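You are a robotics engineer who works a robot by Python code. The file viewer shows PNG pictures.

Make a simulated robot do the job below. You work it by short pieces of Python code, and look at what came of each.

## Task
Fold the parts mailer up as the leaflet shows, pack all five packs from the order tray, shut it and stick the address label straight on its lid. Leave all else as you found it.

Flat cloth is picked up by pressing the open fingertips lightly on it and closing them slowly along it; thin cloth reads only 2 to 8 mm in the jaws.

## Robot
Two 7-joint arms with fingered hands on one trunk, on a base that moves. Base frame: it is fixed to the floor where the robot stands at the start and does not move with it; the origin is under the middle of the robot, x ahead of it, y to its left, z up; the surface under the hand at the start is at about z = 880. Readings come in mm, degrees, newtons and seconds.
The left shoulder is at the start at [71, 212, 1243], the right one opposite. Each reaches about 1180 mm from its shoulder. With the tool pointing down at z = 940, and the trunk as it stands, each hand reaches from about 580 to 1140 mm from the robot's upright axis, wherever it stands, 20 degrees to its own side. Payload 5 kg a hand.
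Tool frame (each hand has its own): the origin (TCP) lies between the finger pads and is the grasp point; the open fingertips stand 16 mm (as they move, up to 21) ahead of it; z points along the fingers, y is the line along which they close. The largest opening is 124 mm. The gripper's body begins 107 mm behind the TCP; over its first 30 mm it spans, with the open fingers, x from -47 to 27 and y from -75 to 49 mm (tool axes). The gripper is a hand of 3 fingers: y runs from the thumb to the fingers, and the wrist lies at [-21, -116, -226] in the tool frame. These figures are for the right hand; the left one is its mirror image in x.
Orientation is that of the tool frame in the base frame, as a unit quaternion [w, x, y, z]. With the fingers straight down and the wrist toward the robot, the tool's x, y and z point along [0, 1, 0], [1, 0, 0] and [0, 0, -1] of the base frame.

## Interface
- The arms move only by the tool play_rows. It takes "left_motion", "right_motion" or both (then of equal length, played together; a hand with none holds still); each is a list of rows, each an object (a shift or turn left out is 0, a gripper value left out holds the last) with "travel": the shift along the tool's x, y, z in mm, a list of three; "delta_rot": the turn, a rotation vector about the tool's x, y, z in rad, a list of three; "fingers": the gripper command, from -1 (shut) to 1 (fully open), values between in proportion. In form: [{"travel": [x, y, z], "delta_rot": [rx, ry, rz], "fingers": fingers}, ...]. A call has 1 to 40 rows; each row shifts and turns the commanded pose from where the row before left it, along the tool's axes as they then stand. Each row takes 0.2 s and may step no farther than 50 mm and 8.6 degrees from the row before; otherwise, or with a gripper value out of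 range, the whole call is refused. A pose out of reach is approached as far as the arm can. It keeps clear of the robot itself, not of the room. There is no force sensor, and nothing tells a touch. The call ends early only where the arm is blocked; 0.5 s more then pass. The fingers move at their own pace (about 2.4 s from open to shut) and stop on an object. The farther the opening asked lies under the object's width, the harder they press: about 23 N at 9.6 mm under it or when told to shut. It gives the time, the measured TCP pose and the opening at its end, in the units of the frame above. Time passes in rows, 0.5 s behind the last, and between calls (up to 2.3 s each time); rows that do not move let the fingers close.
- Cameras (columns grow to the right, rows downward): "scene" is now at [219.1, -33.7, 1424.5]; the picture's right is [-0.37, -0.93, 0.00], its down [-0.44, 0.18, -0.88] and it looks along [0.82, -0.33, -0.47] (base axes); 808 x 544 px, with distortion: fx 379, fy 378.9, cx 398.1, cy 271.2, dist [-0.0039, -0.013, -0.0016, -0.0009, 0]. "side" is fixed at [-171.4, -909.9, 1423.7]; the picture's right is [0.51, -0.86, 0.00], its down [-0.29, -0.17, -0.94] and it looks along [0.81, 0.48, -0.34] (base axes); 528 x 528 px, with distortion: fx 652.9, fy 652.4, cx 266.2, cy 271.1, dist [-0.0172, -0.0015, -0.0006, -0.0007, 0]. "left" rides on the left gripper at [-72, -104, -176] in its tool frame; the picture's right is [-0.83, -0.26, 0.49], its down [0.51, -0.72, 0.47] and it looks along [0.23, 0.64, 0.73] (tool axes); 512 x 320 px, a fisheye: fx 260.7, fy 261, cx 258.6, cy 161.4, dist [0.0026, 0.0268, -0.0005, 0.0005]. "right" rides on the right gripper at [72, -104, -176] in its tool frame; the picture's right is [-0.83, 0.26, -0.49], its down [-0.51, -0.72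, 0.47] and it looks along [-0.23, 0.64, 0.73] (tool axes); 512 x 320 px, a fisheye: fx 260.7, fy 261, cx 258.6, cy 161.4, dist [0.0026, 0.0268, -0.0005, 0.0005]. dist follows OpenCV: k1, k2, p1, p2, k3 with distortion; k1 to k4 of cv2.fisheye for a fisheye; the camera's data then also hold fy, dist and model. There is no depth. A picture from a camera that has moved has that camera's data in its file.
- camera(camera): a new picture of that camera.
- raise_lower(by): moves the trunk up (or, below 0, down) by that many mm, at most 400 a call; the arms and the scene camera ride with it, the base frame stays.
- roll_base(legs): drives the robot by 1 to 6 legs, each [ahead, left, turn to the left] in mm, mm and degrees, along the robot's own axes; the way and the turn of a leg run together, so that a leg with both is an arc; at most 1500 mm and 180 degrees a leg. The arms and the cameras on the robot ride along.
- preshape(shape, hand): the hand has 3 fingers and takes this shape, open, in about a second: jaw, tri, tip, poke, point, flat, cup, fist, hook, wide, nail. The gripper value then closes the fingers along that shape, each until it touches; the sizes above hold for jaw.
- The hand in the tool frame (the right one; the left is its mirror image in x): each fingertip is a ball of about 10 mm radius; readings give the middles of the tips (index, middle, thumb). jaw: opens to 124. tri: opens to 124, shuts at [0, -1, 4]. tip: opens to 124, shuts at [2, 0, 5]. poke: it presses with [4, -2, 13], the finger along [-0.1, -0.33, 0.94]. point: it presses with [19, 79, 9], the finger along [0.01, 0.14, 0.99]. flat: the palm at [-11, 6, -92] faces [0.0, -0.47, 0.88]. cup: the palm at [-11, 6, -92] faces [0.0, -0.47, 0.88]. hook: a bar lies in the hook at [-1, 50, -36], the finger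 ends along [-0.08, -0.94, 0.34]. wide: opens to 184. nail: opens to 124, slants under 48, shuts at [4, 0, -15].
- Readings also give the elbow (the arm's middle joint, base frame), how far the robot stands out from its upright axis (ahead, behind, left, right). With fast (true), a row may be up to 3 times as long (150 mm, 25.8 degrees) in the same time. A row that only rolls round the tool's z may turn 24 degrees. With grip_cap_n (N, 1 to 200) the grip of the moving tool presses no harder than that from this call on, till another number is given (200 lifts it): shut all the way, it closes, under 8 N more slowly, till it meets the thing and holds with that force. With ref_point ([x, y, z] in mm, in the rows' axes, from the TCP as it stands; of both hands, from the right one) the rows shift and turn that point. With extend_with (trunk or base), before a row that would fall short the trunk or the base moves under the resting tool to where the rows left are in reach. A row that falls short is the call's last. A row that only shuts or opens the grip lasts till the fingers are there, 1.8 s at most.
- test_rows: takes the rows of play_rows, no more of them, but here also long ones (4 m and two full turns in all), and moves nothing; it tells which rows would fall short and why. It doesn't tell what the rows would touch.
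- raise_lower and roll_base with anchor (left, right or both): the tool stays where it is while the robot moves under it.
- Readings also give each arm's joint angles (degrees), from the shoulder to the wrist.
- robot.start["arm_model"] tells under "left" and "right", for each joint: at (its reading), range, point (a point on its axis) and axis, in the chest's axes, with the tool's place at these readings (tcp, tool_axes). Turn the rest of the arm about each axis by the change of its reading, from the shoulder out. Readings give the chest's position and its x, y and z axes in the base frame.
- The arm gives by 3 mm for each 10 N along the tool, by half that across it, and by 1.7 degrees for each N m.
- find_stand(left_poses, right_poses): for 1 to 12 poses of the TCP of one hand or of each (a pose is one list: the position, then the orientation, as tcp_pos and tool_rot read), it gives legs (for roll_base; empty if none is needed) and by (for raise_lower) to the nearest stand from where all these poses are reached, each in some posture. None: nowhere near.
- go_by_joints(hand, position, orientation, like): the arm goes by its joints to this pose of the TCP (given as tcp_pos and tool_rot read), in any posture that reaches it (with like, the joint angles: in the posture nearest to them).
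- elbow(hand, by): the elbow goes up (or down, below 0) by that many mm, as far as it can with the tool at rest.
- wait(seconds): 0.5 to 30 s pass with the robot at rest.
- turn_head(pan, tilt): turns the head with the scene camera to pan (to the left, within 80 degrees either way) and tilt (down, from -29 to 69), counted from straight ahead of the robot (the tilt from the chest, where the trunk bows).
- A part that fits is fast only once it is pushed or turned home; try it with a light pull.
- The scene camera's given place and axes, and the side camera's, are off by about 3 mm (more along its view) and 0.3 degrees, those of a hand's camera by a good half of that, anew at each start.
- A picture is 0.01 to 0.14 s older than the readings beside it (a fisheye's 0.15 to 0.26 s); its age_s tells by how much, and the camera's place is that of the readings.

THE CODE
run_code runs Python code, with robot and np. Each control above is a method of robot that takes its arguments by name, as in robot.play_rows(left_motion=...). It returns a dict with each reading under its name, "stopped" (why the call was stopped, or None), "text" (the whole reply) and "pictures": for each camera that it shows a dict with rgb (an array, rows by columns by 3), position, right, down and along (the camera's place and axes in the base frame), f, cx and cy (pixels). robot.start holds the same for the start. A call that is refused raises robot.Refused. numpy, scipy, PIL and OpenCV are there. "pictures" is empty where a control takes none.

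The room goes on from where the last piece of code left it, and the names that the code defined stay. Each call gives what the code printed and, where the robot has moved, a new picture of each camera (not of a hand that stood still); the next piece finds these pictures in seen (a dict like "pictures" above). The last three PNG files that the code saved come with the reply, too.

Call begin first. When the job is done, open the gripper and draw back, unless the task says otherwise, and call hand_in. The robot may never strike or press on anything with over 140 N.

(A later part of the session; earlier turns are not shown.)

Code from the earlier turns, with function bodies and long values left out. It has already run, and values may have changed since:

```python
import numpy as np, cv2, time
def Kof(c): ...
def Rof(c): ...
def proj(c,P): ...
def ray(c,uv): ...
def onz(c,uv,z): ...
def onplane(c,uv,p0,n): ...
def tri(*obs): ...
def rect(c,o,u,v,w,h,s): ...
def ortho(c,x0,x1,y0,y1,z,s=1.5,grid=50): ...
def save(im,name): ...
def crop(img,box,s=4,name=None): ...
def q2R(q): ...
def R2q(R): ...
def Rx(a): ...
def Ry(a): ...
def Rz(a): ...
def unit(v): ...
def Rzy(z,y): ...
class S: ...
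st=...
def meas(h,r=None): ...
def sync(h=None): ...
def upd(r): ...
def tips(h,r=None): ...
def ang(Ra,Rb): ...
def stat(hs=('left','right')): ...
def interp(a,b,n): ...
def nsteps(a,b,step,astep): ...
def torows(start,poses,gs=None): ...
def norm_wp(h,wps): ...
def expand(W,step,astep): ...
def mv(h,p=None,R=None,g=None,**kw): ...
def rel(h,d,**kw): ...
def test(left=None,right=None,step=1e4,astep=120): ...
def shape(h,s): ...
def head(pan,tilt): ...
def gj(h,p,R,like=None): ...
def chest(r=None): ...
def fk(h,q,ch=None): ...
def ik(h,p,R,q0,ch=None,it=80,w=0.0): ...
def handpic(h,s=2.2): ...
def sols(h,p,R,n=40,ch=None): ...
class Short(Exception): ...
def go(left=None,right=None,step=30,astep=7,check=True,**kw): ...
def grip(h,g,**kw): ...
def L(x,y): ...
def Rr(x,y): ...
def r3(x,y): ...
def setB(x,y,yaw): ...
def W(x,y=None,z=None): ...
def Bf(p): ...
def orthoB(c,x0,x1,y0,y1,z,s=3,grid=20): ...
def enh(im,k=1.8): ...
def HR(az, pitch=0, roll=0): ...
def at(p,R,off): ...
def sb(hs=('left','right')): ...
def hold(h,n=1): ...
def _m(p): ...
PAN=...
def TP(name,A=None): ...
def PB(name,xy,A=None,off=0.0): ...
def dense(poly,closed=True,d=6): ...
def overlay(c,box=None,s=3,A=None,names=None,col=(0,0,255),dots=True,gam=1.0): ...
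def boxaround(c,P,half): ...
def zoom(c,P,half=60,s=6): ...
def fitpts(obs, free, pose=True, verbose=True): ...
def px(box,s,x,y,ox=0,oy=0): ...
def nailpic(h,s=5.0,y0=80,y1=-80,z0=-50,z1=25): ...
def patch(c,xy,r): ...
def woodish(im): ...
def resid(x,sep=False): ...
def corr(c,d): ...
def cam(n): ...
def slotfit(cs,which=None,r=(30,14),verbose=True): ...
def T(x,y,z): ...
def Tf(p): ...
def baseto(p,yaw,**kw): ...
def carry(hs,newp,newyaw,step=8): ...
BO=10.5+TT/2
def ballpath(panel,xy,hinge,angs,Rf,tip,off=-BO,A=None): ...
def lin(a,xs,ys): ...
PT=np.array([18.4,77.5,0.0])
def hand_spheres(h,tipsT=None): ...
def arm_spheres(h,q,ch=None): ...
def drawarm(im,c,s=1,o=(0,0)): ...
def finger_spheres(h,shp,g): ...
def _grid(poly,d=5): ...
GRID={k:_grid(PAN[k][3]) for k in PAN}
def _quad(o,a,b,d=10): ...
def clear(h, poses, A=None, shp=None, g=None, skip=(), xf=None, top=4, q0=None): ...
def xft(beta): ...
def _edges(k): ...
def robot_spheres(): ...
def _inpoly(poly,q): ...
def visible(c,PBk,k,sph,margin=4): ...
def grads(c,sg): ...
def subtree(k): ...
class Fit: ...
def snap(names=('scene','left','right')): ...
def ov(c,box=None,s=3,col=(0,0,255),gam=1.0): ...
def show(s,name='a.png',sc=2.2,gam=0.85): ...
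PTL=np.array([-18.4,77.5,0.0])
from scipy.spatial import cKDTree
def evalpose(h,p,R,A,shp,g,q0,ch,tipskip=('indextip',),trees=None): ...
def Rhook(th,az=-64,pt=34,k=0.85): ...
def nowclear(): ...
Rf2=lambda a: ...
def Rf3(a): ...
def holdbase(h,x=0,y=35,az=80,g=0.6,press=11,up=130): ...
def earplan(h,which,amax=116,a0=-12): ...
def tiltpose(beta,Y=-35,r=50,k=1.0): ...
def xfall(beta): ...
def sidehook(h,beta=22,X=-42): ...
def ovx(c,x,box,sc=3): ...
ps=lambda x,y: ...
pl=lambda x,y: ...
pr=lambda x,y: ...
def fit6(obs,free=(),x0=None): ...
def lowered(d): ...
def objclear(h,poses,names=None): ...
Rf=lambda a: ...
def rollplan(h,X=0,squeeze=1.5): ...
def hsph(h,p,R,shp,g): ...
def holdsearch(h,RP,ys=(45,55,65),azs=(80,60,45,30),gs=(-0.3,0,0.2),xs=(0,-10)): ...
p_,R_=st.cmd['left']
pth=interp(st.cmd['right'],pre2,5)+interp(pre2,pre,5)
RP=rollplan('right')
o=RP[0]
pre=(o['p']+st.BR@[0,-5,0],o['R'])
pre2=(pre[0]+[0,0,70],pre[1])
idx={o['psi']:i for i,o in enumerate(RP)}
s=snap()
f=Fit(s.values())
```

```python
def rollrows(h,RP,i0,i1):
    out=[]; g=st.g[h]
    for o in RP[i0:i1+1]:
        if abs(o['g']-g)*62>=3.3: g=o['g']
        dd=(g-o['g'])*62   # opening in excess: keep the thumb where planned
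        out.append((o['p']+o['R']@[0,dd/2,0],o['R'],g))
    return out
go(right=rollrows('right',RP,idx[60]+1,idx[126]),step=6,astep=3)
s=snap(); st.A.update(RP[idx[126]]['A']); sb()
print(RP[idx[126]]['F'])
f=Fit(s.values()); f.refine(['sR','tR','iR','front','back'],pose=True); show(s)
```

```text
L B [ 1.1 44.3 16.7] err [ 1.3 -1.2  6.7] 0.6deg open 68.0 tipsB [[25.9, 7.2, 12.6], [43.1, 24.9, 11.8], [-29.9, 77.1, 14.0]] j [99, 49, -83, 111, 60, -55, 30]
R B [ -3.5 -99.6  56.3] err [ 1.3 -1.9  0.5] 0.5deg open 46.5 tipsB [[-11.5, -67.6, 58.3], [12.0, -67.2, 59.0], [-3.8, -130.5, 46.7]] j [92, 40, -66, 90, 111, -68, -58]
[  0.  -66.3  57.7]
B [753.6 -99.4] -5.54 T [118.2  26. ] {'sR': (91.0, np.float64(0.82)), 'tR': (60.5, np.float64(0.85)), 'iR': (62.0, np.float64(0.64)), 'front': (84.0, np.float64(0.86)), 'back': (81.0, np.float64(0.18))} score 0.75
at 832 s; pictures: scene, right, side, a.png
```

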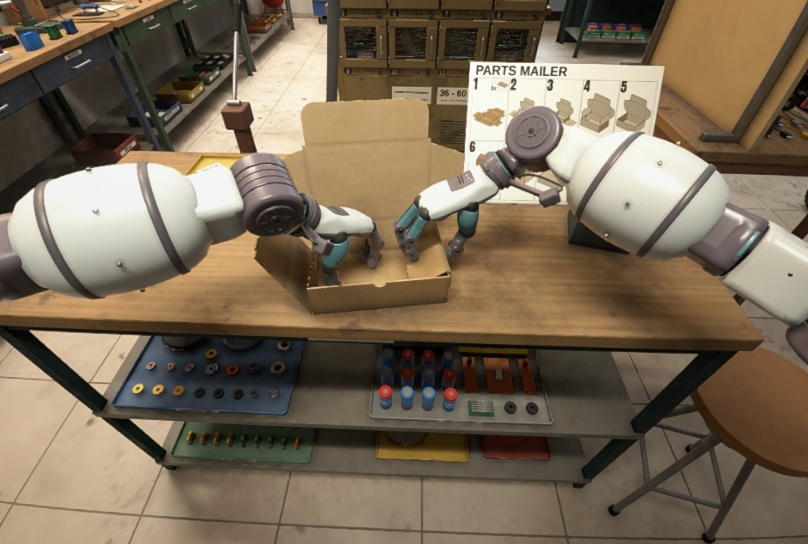

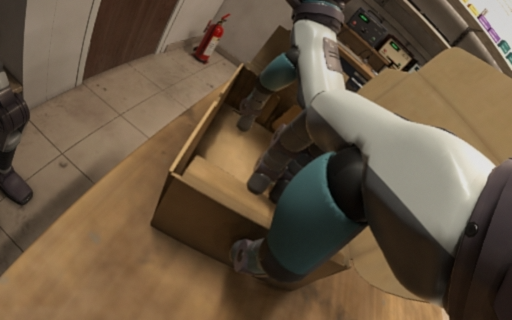

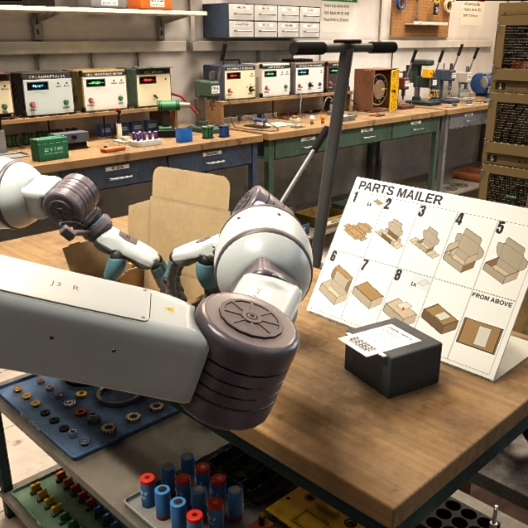

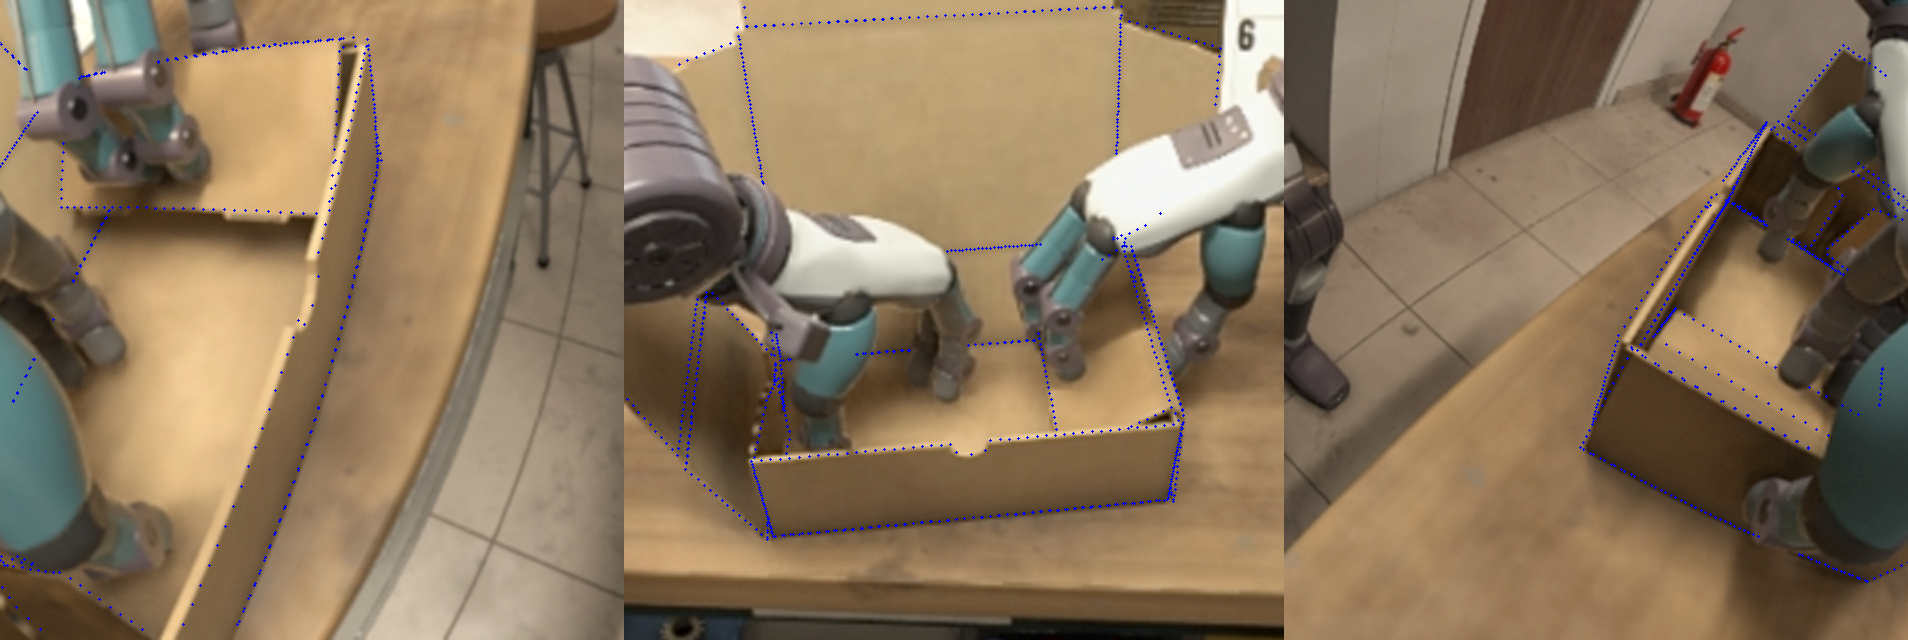

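```python
go(right=rollrows('right',RP,idx[126]+1,idx[180]),step=4,astep=2)
sb('right'); c1=cam('left')
grip('right',-1); hold('right',3)
s=snap(); st.A.update(RP[idx[180]]['A']); sb()
save(np.hstack([crop(c1['rgb'],(230,10,400,130),5),crop(s['left']['rgb'],(230,10,400,130),5)]),'b.png')
show(s)
```

```text
R B [  -3.8 -105.8   42.7] err [ 1.3  8.4 14.6] 1.5deg open 41.8 tipsB [[-11.9, -76.5, 36.6], [12.5, -72.6, 36.3], [-3.6, -133.5, 41.5]] j [98, 38, -73, 91, 100, -72, -50]
L B [-2.3 45.5 18.5] err [-1.5 -0.9  8.5] 0.5deg open 67.9 tipsB [[24.2, 7.3, 14.0], [39.7, 26.3, 13.5], [-34.0, 77.1, 14.6]] j [99, 48, -83, 111, 60, -55, 30]
R B [  -3.8 -106.2   42.5] err [ 1.3  8.  14.4] 1.5deg open 41.8 tipsB [[-11.8, -76.8, 36.4], [12.6, -73.0, 36.1], [-3.5, -133.9, 41.3]] j [98, 38, -73, 91, 100, -72, -50]
at 841 s; pictures: scene, right, side, b.png, a.png
```

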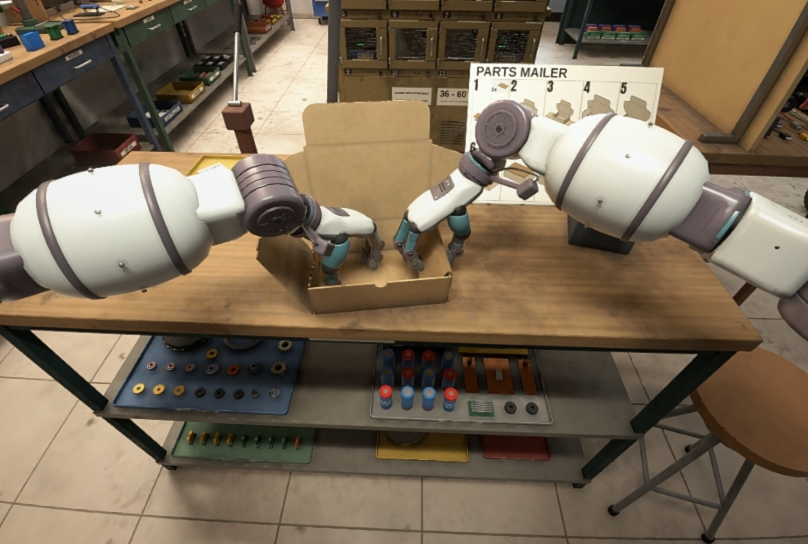

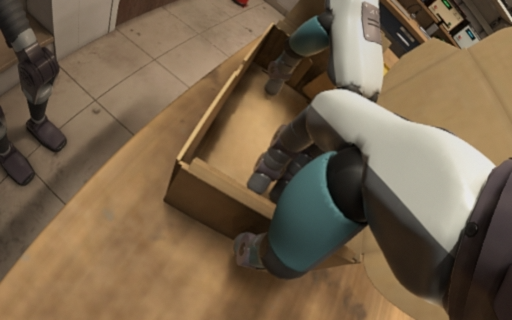

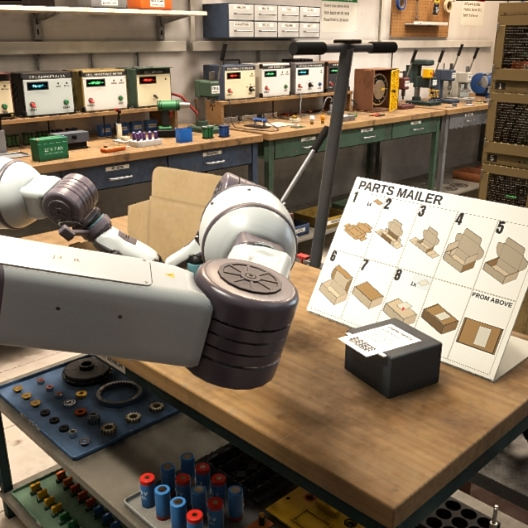

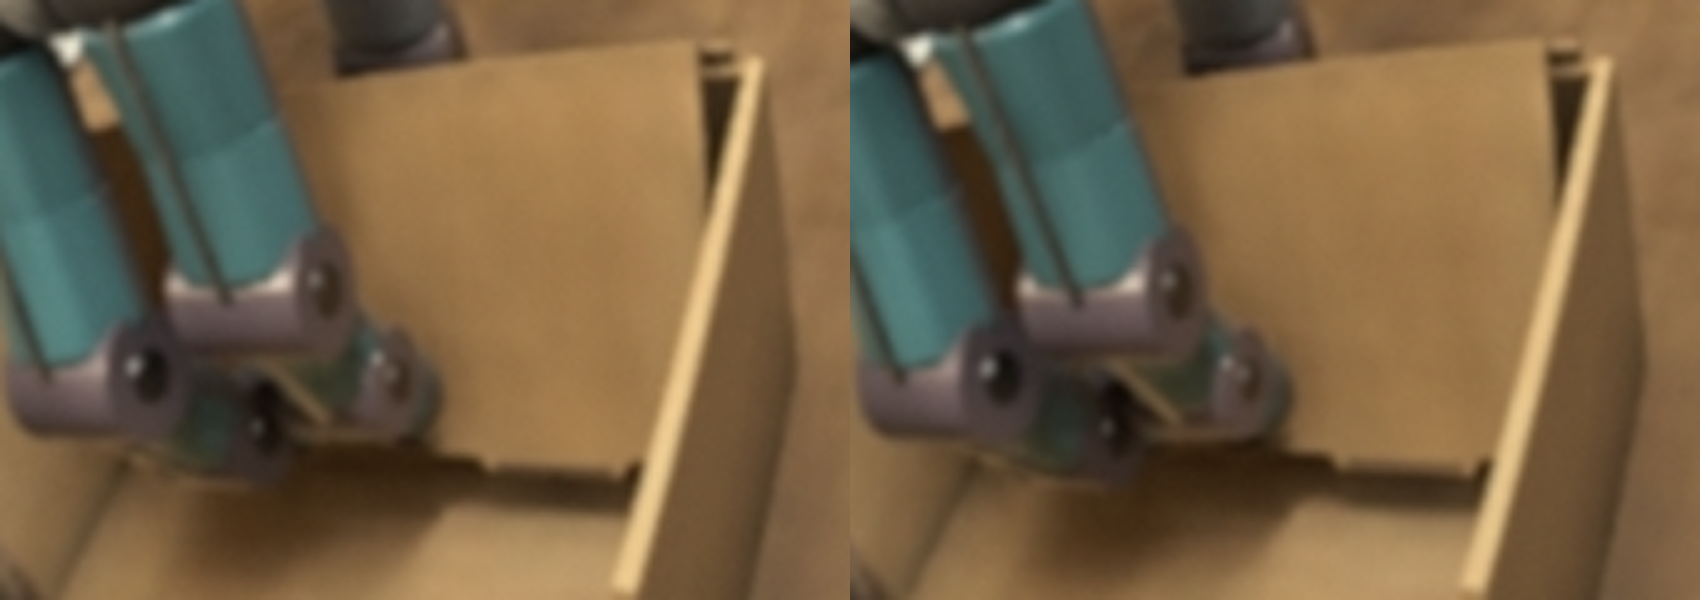

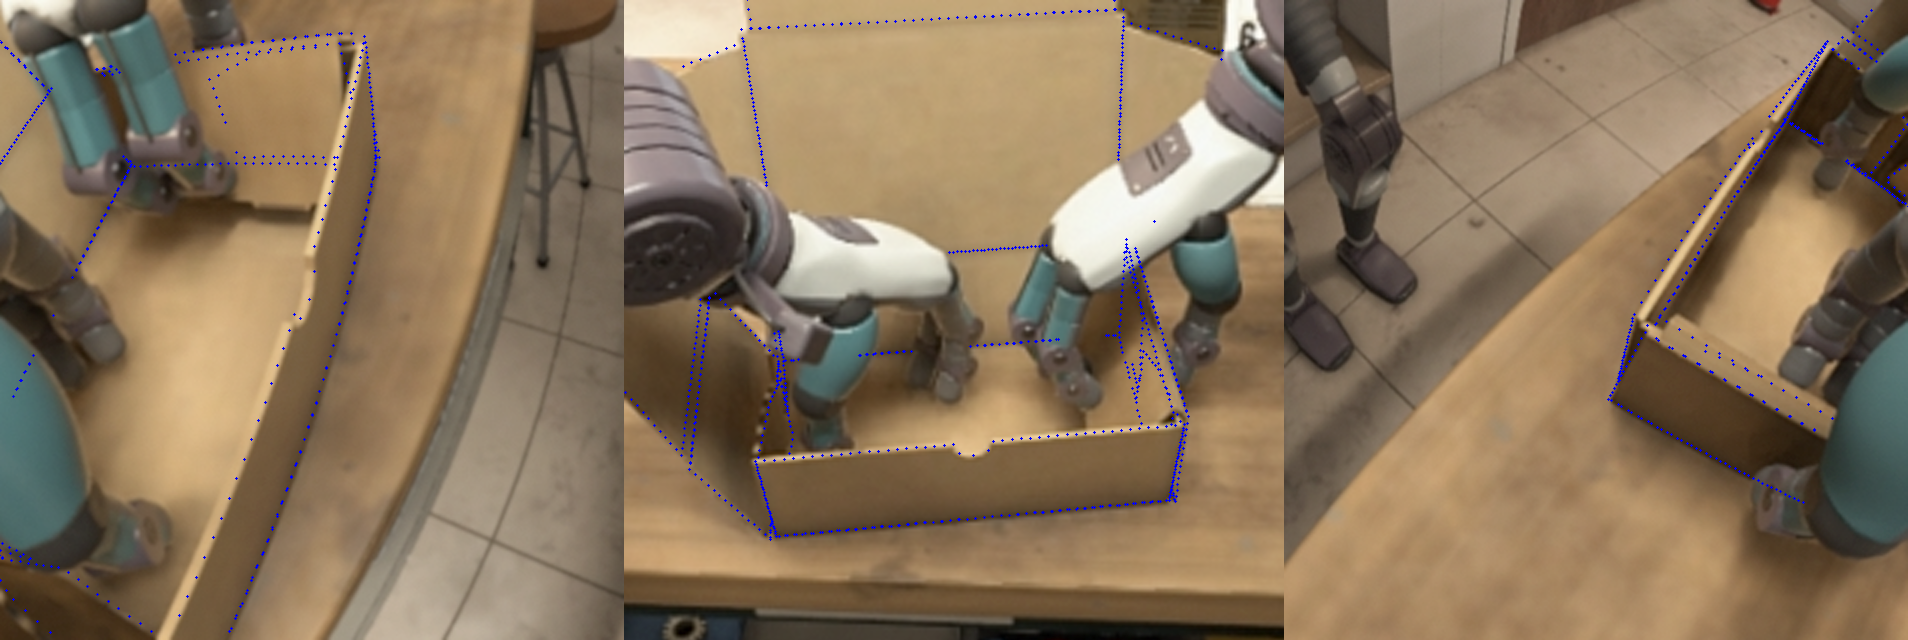

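```python
s0=s
pm,Rm=meas('right'); pc,Rc=st.cmd['right']; mv('right',pm+(pc-pm)*0.2,step=4)
s=snap(('scene','left','right','side')); sb()
def gam(im,g=0.7): return (255*(im/255.)**g).astype(np.uint8)
save(np.hstack([gam(crop(s['scene']['rgb'],(385,195,475,310),8)),gam(crop(s['right']['rgb'],(150,120,290,235),8))]),'a.png')
save(gam(crop(s['left']['rgb'],(190,0,410,130),8)),'b.png')
```

```text
L B [-1.5 45.7 18.4] err [-0.7 -0.7  8.4] 0.5deg open 67.8 tipsB [[23.5, 9.0, 14.0], [39.8, 25.9, 15.2], [-33.0, 77.3, 14.7]] j [99, 49, -83, 111, 60, -55, 30]
R B [  -3.3 -105.7   42.5] err [0.7 2.  2.9] 0.5deg open 40.7 tipsB [[-11.4, -76.5, 36.0], [11.9, -74.2, 34.8], [-3.1, -133.5, 41.7]] j [98, 38, -74, 91, 99, -73, -50]
at 844 s; pictures: scene, side, a.png, b.png
```

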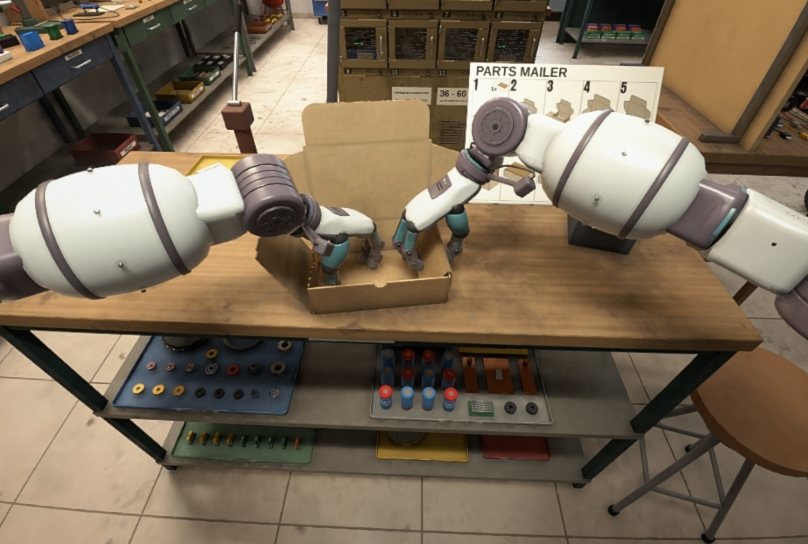

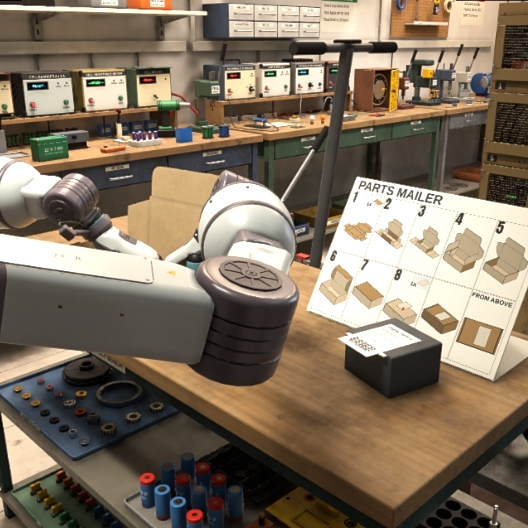

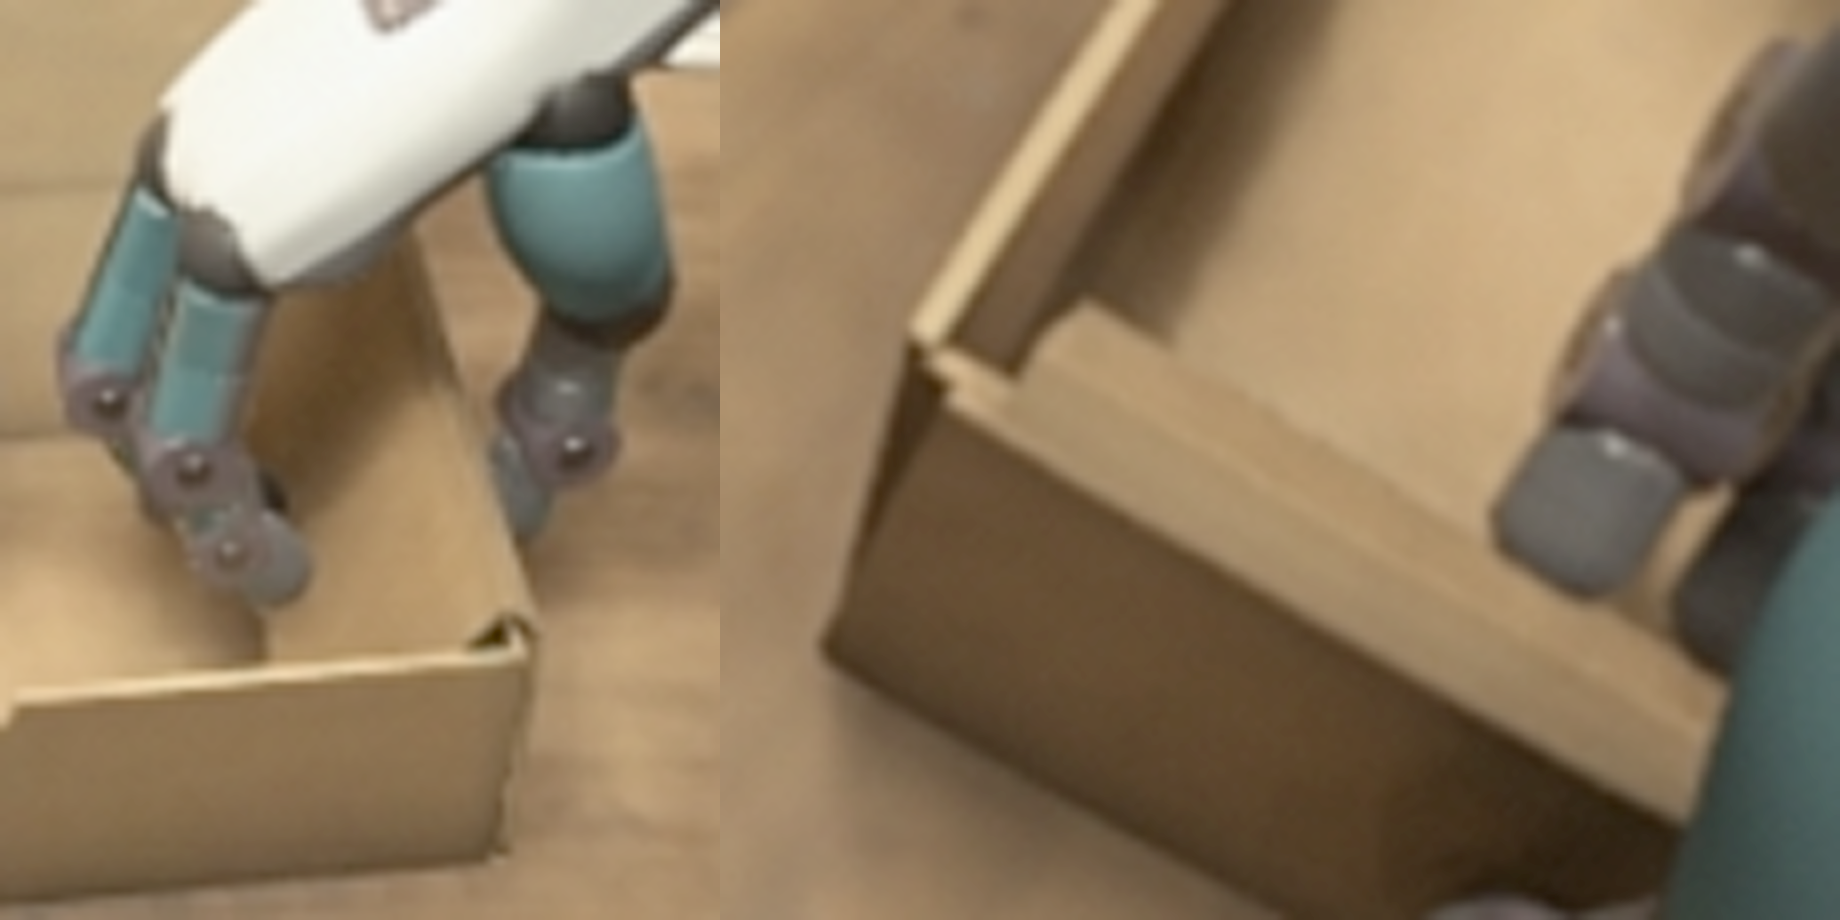

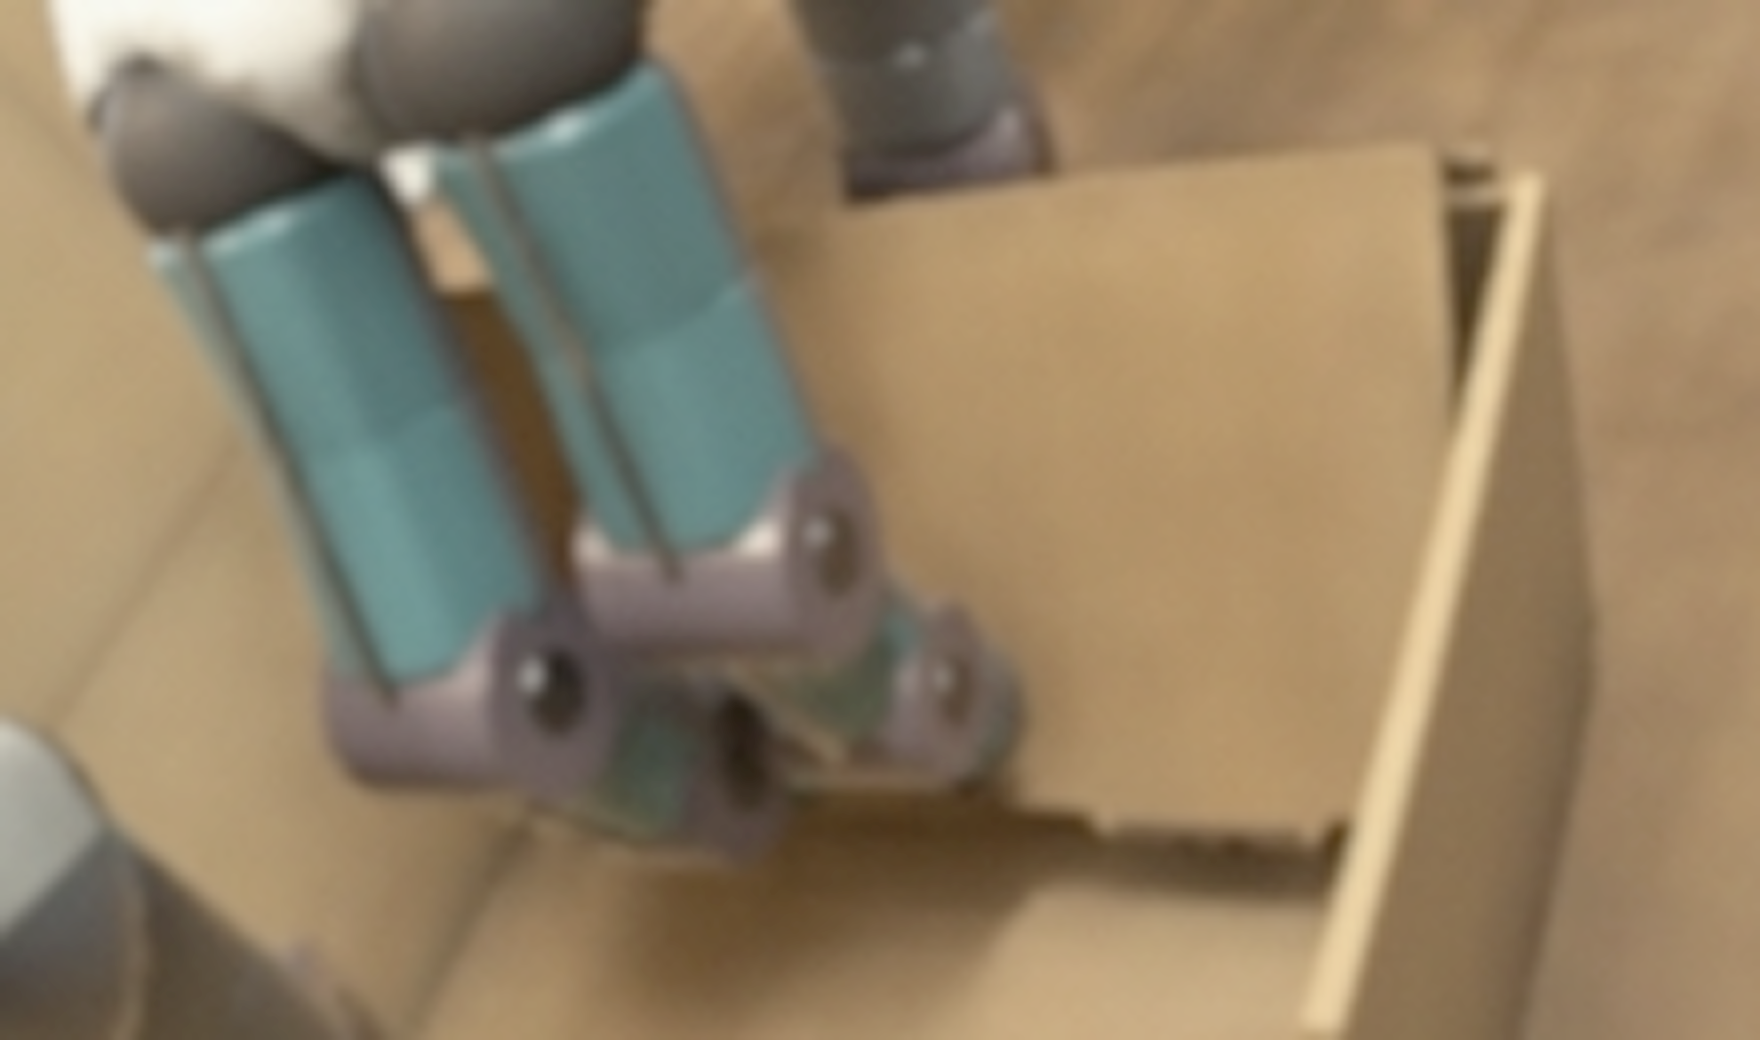

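```python
ps=lambda x,y: px((385,195,475,310),8,x,y); pr=lambda x,y: px((150,120,290,235),8,x,y,ox=720); pl=lambda x,y: px((190,0,410,130),8,x,y)
def tri2(obs):
    A_=np.zeros((3,3)); b_=np.zeros(3)
    for c,uv in obs:
        d=ray(c,uv); d=d[1] if isinstance(d,tuple) else d; d=np.array(d,float)/np.linalg.norm(d); M=np.eye(3)-np.outer(d,d); A_+=M; b_+=M@c['position']
    P_=np.linalg.solve(A_,b_); return P_,[np.round(proj(c,P_)-np.array(uv),1).tolist() for c,uv in obs]
print(ray(s['left'],(300,100)))
for nm,ob in {'frontwall top corner':[(s['scene'],ps(527,652)),(s['right'],pr(922,335)),(s['left'],pl(1527,180))],
  'strip front inner corner':[(s['scene'],ps(508,615)),(s['right'],pr(1030,372)),(s['left'],pl(1440,180))],
  'bottom corner':[(s['scene'],ps(500,857)),(s['right'],pr(826,652)),(s['left'],pl(1595,630))]}.items():
    P_,e_=tri2(ob); print(nm,Bf(P_).round(1),e_)
for X_,uv in ((-26,pl(1095,828)),(-56,pl(1322,836))):
    print('tab corner on plane X=',X_,Bf(onplane(s['left'],uv,W(X_,0,0),st.BR@[1,0,0])).round(1))
# flap bottom edge: intersect the plane through the left-camera line with the scene ray
c=s['left']; d1=ray(c,pl(1030,805)); d2=ray(c,pl(1350,822)); n_=np.cross(d1,d2)
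print('edge by scene',Bf(onplane(s['scene'],ps(264,640),c['position'],n_)).round(1),'by right',Bf(onplane(s['right'],pr(1088,298),c['position'],n_)).round(1))
```

```text
[ 0.4 -0.6 -0.7]
frontwall top corner [ -82.3 -116.    72.2] [[-0.4, 0.2], [0.2, 0.8], [0.2, -0.8]]
strip front inner corner [ -73.2 -114.3   73.9] [[-0.1, 0.4], [0.2, 0.2], [-0.4, -0.7]]
bottom corner [ -77.3 -119.7    1.8] [[0.5, -0.3], [-0.1, -0.5], [0.0, 0.8]]
tab corner on plane X= -26 [-26.  -73.3  15.4]
tab corner on plane X= -56 [-56.  -70.1  19.7]
edge by scene [-20.5 -73.3  19.1] by right [-71.  -73.3  18.3]
at 844 s; pictures: none, as the robot has not moved
```

```python
st.A.update(sR=90,tR=73,iR=72)
f=Fit([s['scene'],s['left'],s['right']]); print(f.scan('back',8,names=['back','lid','tuck','wL','wR']),st.A)
def backpush(h,angs,az=105,pit=45,xy=(178,116)):
    sg=1 if h=='left' else -1; tip=PTL if h=='left' else PT; R=HR(-sg*az,pit)
    return [(at(W(PB('w'+('L' if sg>0 else 'R'),(xy[0],sg*xy[1]),{'back':a},-BO)),R,tip),R) for a in angs]
for az,pit in ((105,45),(110,35),(115,45),(120,30),(100,55)):
    bp=backpush('left',[72,80,86,92],az,pit); print(az,pit,test(left=[(W(0,45,200),HR(-60))]+bp)[:150].split('\n')[0])
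    clear('left',bp[1:],A=[{'back':a} for a in (80,86,92)],shp='point',top=5)
```

```text
(np.float64(0.7086030577025054), np.float64(82.0)) {'front': 84.0, 'back': 82.0, 'eFL': 97.5, 'eFR': 96.0, 'eBL': 95.5, 'eBR': 93.0, 'lid': 0.0, 'wL': -1, 'wR': -1, 'tuck': 0, 'sL': 63.0, 'tL': 1.0, 'iL': 5.0, 'sR': 90, 'tR': 73, 'iR': 72}
105 45 every row is in reach
left clear: [('indextip/wL', 0, 2), ('index1/wL', 0, 0), ('indextip/lid', 1, 2), ('index1/lid', 7, 0), ('index0/wL', 7, 0)]
110 35 every row is in reach
left clear: [('indextip/wL', 0, 2), ('index1/wL', 0, 0), ('indextip/lid', 1, 2), ('index1/lid', 6, 0), ('index0/wL', 8, 0)]
115 45 left hand would fall short: row 2, 3 (row 2: the arm is stretched; short by 12.0 mm and 3.0 degrees; another posture of the arm reaches the last pose;
left clear: [('IK/fail', -6, 0), ('indextip/wL', 0, 2), ('indextip/lid', 1, 2), ('index1/wL', 2, 0), ('index1/lid', 7, 0)]
120 30 left hand would fall short: row 2 (row 2: the arm is stretched; short by 8.0 mm and 2.0 degrees; another posture of the arm reaches the last pose; wit
left clear: [('indextip/wL', 0, 2), ('indextip/lid', 1, 2), ('index1/wL', 1, 0), ('index1/lid', 5, 0), ('index0/wL', 12, 0)]
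100 55 every row is in reach
left clear: [('index1/wL', 0, 0), ('indextip/wL', 0, 2), ('indextip/lid', 1, 2), ('thumbtip/iL', 3, 2), ('wristj/table', 4, 0)]
at 847 s; pictures: scene, side
```

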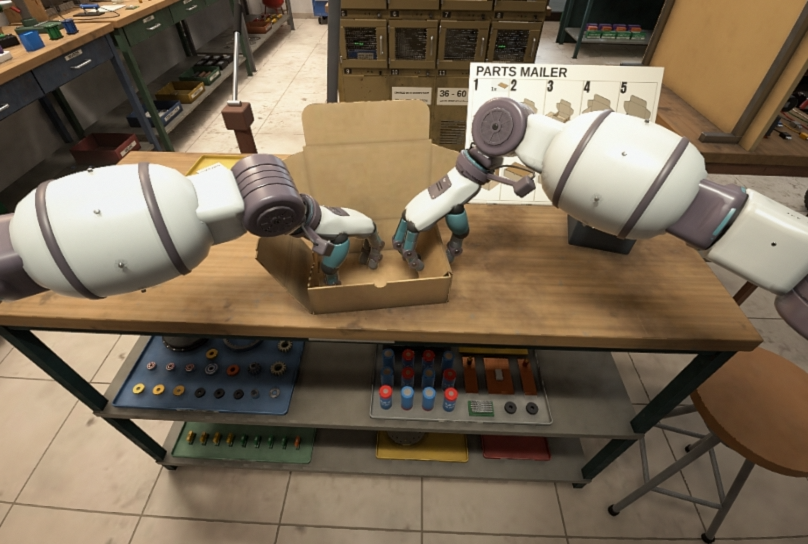

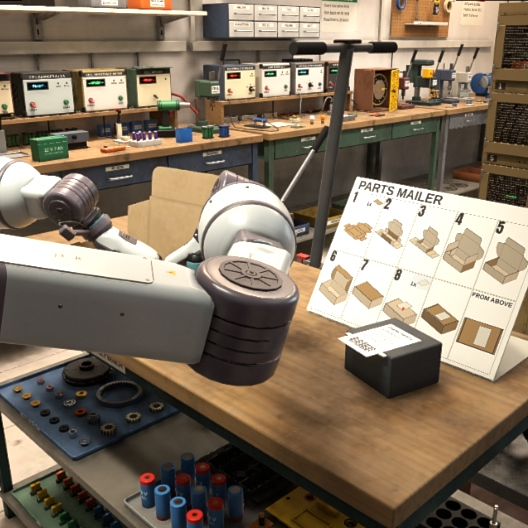

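```python
p_,R_=st.cmd['left']; mv('left',p_+[0,0,20],step=6); mv('left',p_+[0,0,170],step=25)
bp=backpush('left',[70,78,82,85,88,91],106,35); Rb=bp[0][1]
out=(bp[0][0]+st.BR@[8,85,30],Rb); out2=(out[0]+[0,0,100],Rb); mid=(W(20,230,230),HR(-80,20))
pth=interp(st.cmd['left'],mid,5)+interp(mid,out2,5)+interp(out2,out,3)+interp(out,bp[0],5)
clear('left',pth,shp='point',top=5); clear('left',pth[:6],top=3)
go(left=[mid],step=35); shape('left','point')
go(left=[out2,out],step=30); go(left=[bp[0]],step=15)
s=snap(); sb(); show(s)
```

```text
left clear: [('indextip/wL', 21, 17), ('index1/wL', 21, 17), ('indextip/lid', 21, 17), ('index1/lid', 24, 17), ('index0/wL', 28, 17)]
left clear: [('middle0/tuck', 40, 0), ('middle0/lid', 41, 0), ('middle1/lid', 41, 0)]
L B [158.6 170.7  47.4] err [ 1.  -1.1 -0.7] 0.3deg open 0.2 tipsB [[121.9, 114.4, 92.2], [185.5, 212.4, 99.9], [133.4, 166.0, 95.7]] j [94, 31, -59, 38, 135, -95, -96]
R B [  -0.2 -108.1   37.2] err [ 3.9 -0.3 -2.4] 0.2deg open 29.2 tipsB [[-8.4, -85.3, 30.1], [15.4, -84.4, 31.1], [-0.3, -128.9, 37.4]] j [98, 38, -74, 91, 99, -73, -50]
at 860 s; pictures: scene, right, left, side, a.png
```

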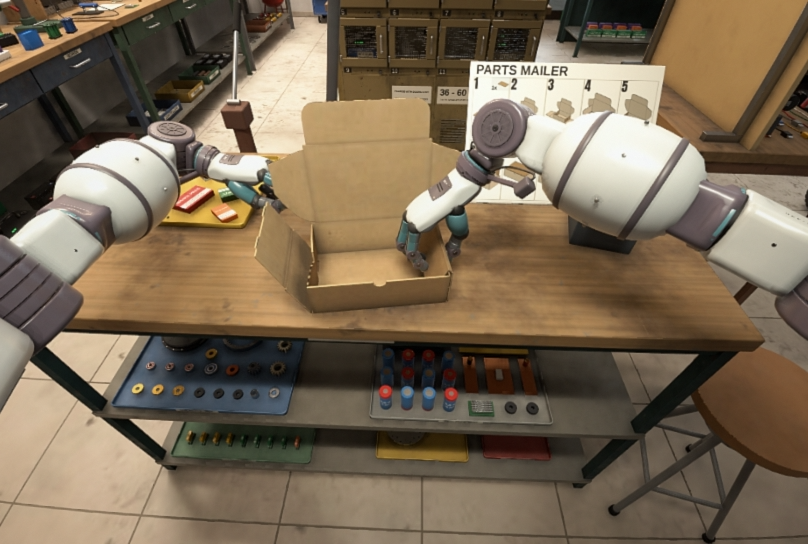

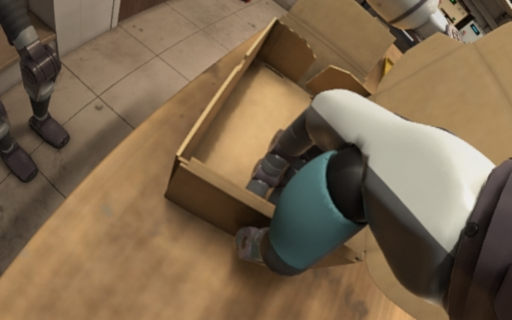

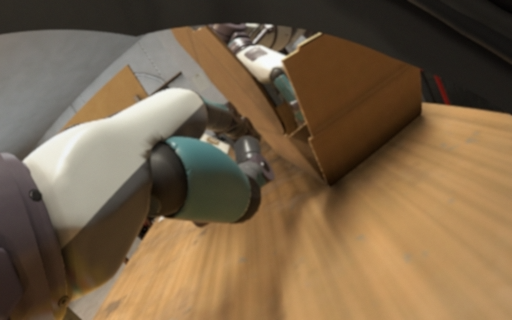

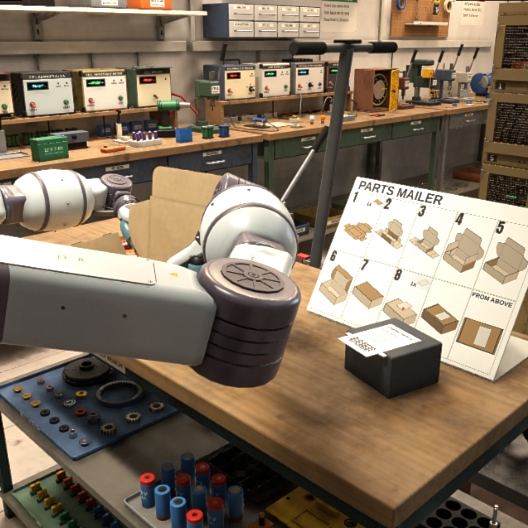

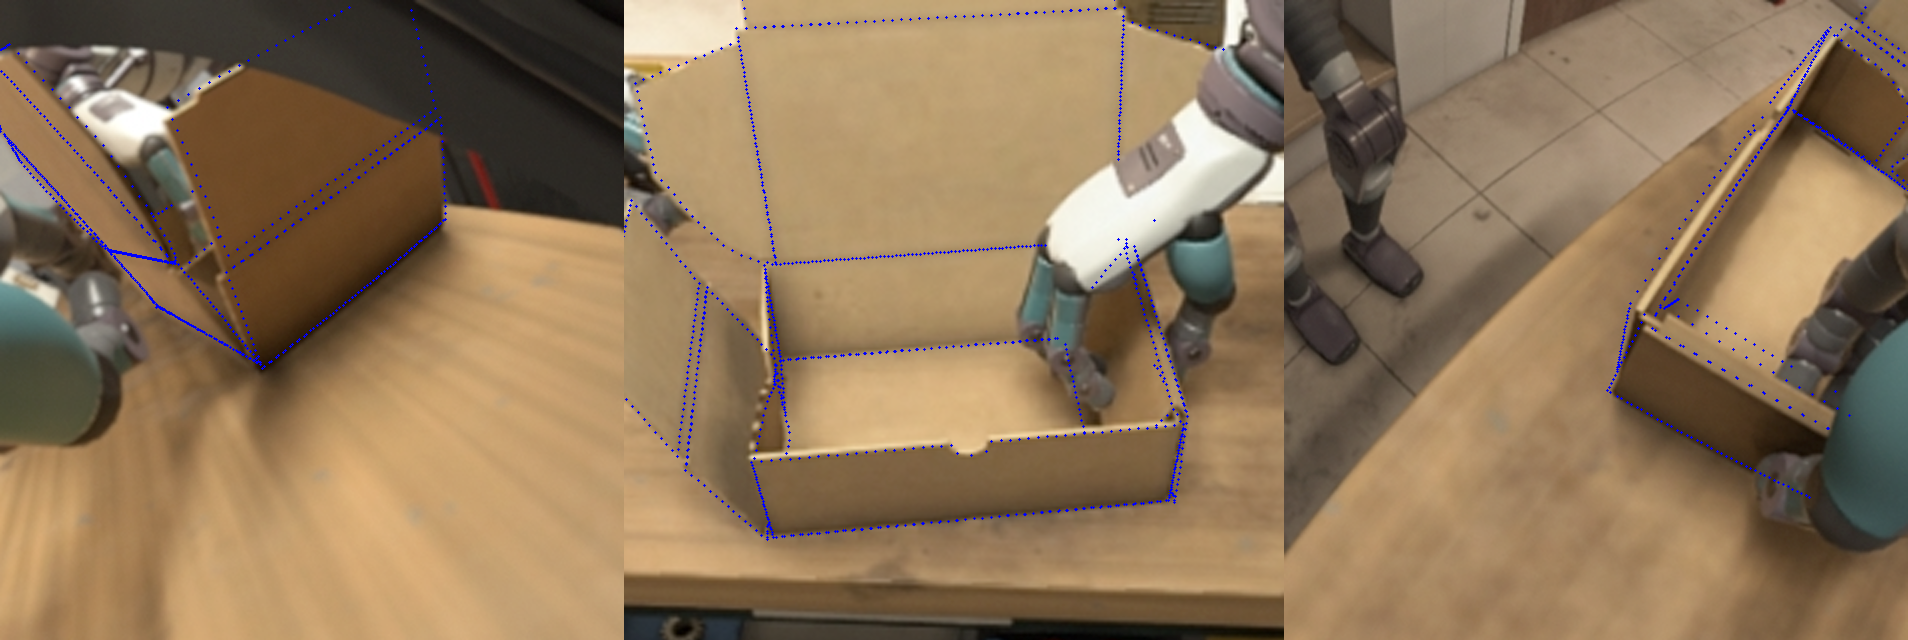

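```python
upd(robot.wait(seconds=2)); sb('right')
for w in bp[1:5]:
    go(left=[w],step=4); hold('left',2); print(st.last['time_s'] if 'time_s' in st.last else '', st.last['right_opening'], Bf(tips('right')).round(1).tolist(), (meas('left')[0]-st.cmd['left'][0])@st.BR)
s=snap(); sb(); show(s)
```

```text
R B [  -0.2 -108.1   37.2] err [ 3.9 -0.3 -2.4] 0.2deg open 29.1 tipsB [[-8.4, -85.3, 30.1], [15.4, -84.4, 31.1], [-0.3, -128.9, 37.4]] j [98, 38, -74, 91, 99, -73, -50]
864.3 28.1 [[-8.4, -85.6, 31.5], [15.5, -84.4, 31.3], [1.1, -129.2, 36.8]] [ 0.8 -1.4 -1.5]
865.5 28.1 [[-9.1, -85.6, 30.9], [15.3, -84.3, 31.3], [1.0, -129.1, 36.8]] [ 1.2 -0.8 -2.7]
866.8 27.8 [[-8.8, -86.6, 31.2], [15.3, -84.2, 31.3], [1.1, -129.1, 36.8]] [ 0.1 -1.3 -2.1]
868.3 27.6 [[-8.9, -86.6, 31.2], [15.2, -84.3, 31.2], [1.0, -129.1, 36.7]] [ 1.  -0.9 -2.5]
L B [128.1 170.8  55.3] err [ 1.  -0.9 -2.5] 0.2deg open 0.0 tipsB [[92.5, 114.4, 100.1], [155.0, 212.7, 107.7], [103.0, 166.2, 103.6]] j [91, 37, -59, 51, 137, -90, -92]
R B [  -0.4 -108.    37.3] err [ 3.7 -0.2 -2.3] 0.3deg open 27.6 tipsB [[-8.9, -86.6, 31.2], [15.2, -84.3, 31.2], [1.0, -129.1, 36.7]] j [98, 38, -74, 90, 99, -73, -50]
at 868 s; pictures: scene, left, side, a.png
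```

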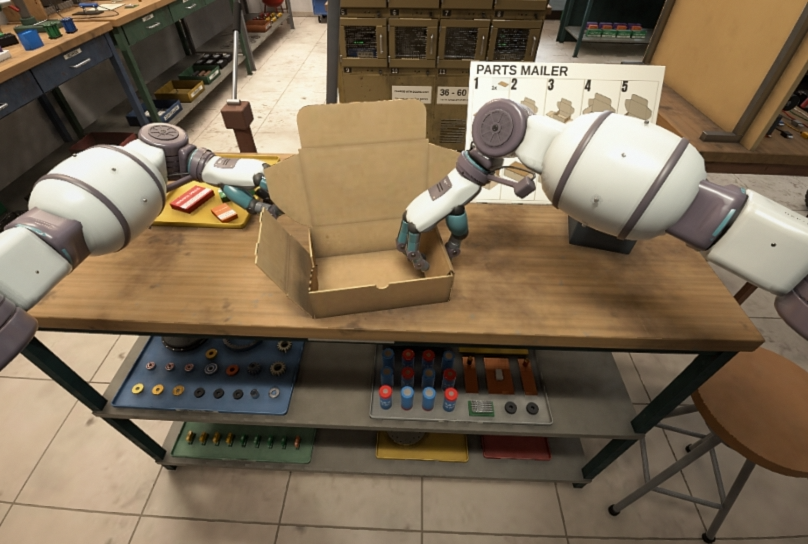

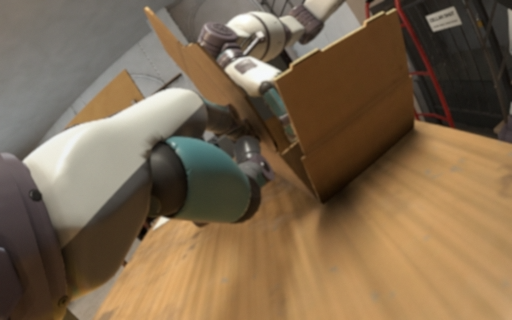

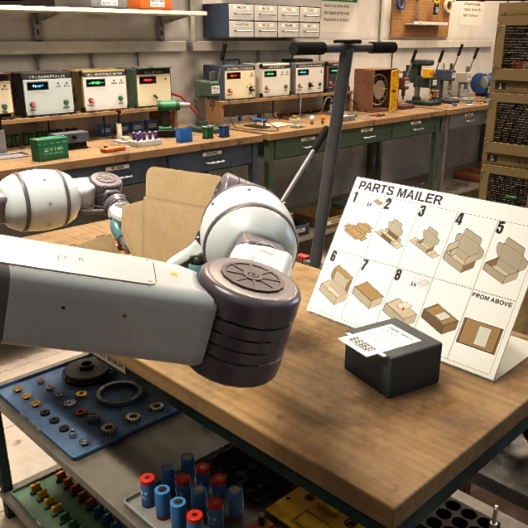

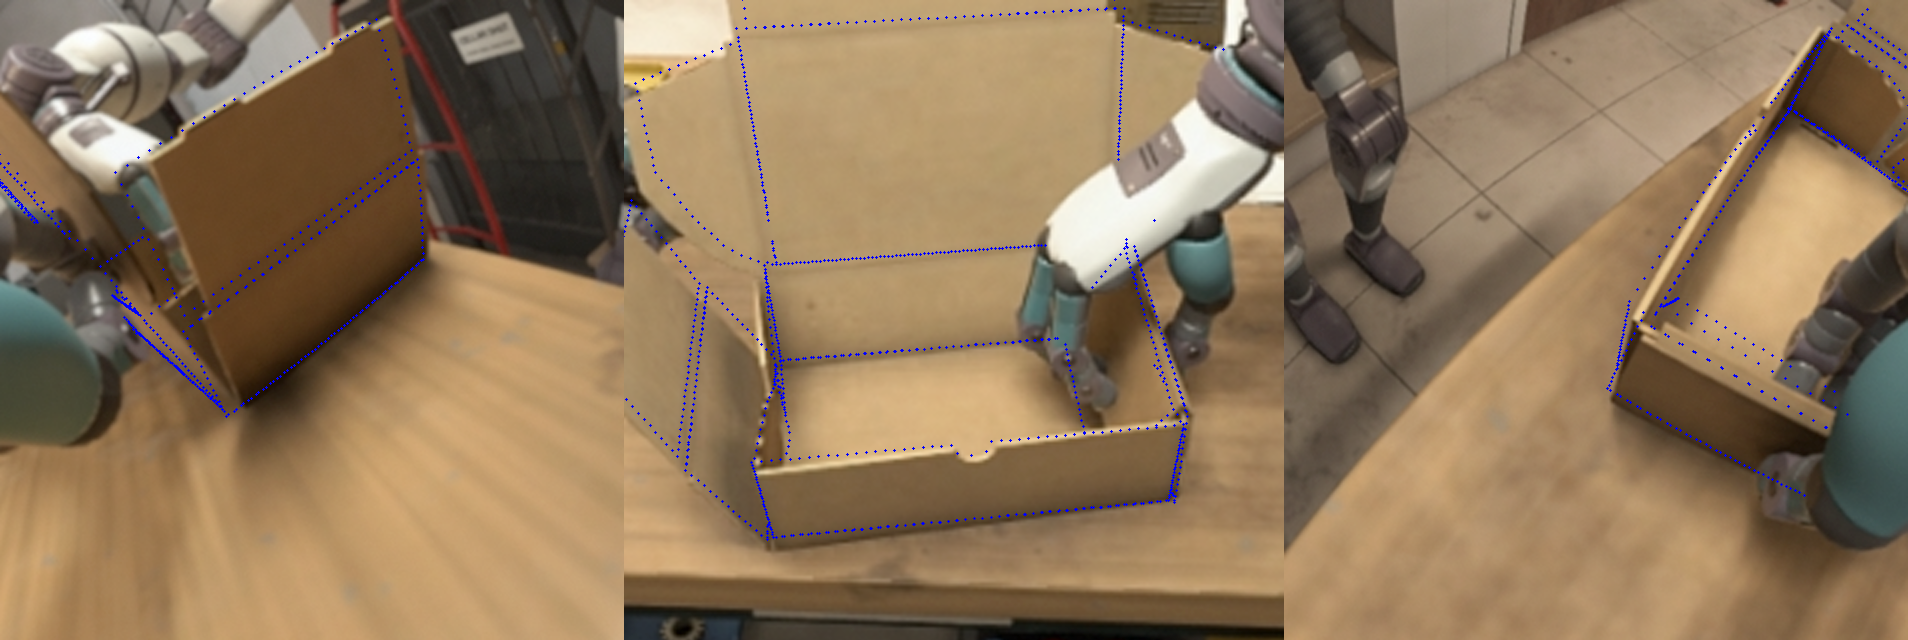

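```python
go(left=[bp[0]],step=10); go(left=[out,out2,mid],step=30); shape('left','jaw'); grip('left',0.1)
s=snap(); st.A.update(tR=80,iR=80); f=Fit(s.values()); f.pose(['base','front','back','sL','tL','iL']); f.refine(['sL','front','back','lid'])
pth=interp(mid,(W(0,45,190),HR(-45)),5)+interp((W(0,45,190),HR(-45)),(W(0,45,35),HR(-45)),5); clear('left',pth,top=4)
go(left=[(W(0,45,190),HR(-45))],step=35); mv('left',W(0,45,35),step=20)
s=snap(); sb(); nowclear()
save(gam(crop(s['left']['rgb'],(190,0,410,130),8)),'b.png'); show(s)
```

```text
B [756.3 -98.9] -5.84 T [120.7  27.2] {'sL': (63.0, np.float64(0.81)), 'front': (87.0, np.float64(0.87)), 'back': (84.0, np.float64(0.62)), 'lid': (-1.0, 0.0)} score 0.76
left clear: [('middle0/back', 12, 9), ('middle0/lid', 12, 9), ('middle1/back', 14, 9), ('thumb1/eFL', 16, 9)]
L B [ 1.1 43.5 31.1] err [ 1.1 -1.5 -3.9] 0.3deg open 67.9 tipsB [[26.4, 7.0, 26.5], [42.1, 23.6, 25.9], [-30.3, 76.2, 28.8]] j [101, 49, -84, 111, 61, -55, 30]
R B [  -2.4 -109.    37.7] err [ 3.8 -0.5 -1.9] 0.1deg open 24.5 tipsB [[-11.8, -89.7, 31.7], [13.7, -89.0, 31.6], [-2.1, -129.3, 36.6]] j [98, 38, -74, 91, 99, -73, -49]
left table 83 thenar {'leaflet': 390, 'disp': 461} elbow [557.0, 465.4, 1154.3]
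right table 93 thenar {'leaflet': 251, 'disp': 184} elbow [383.1, -544.8, 1128.6]
at 879 s; pictures: scene, right, left, side, b.png, a.png
```

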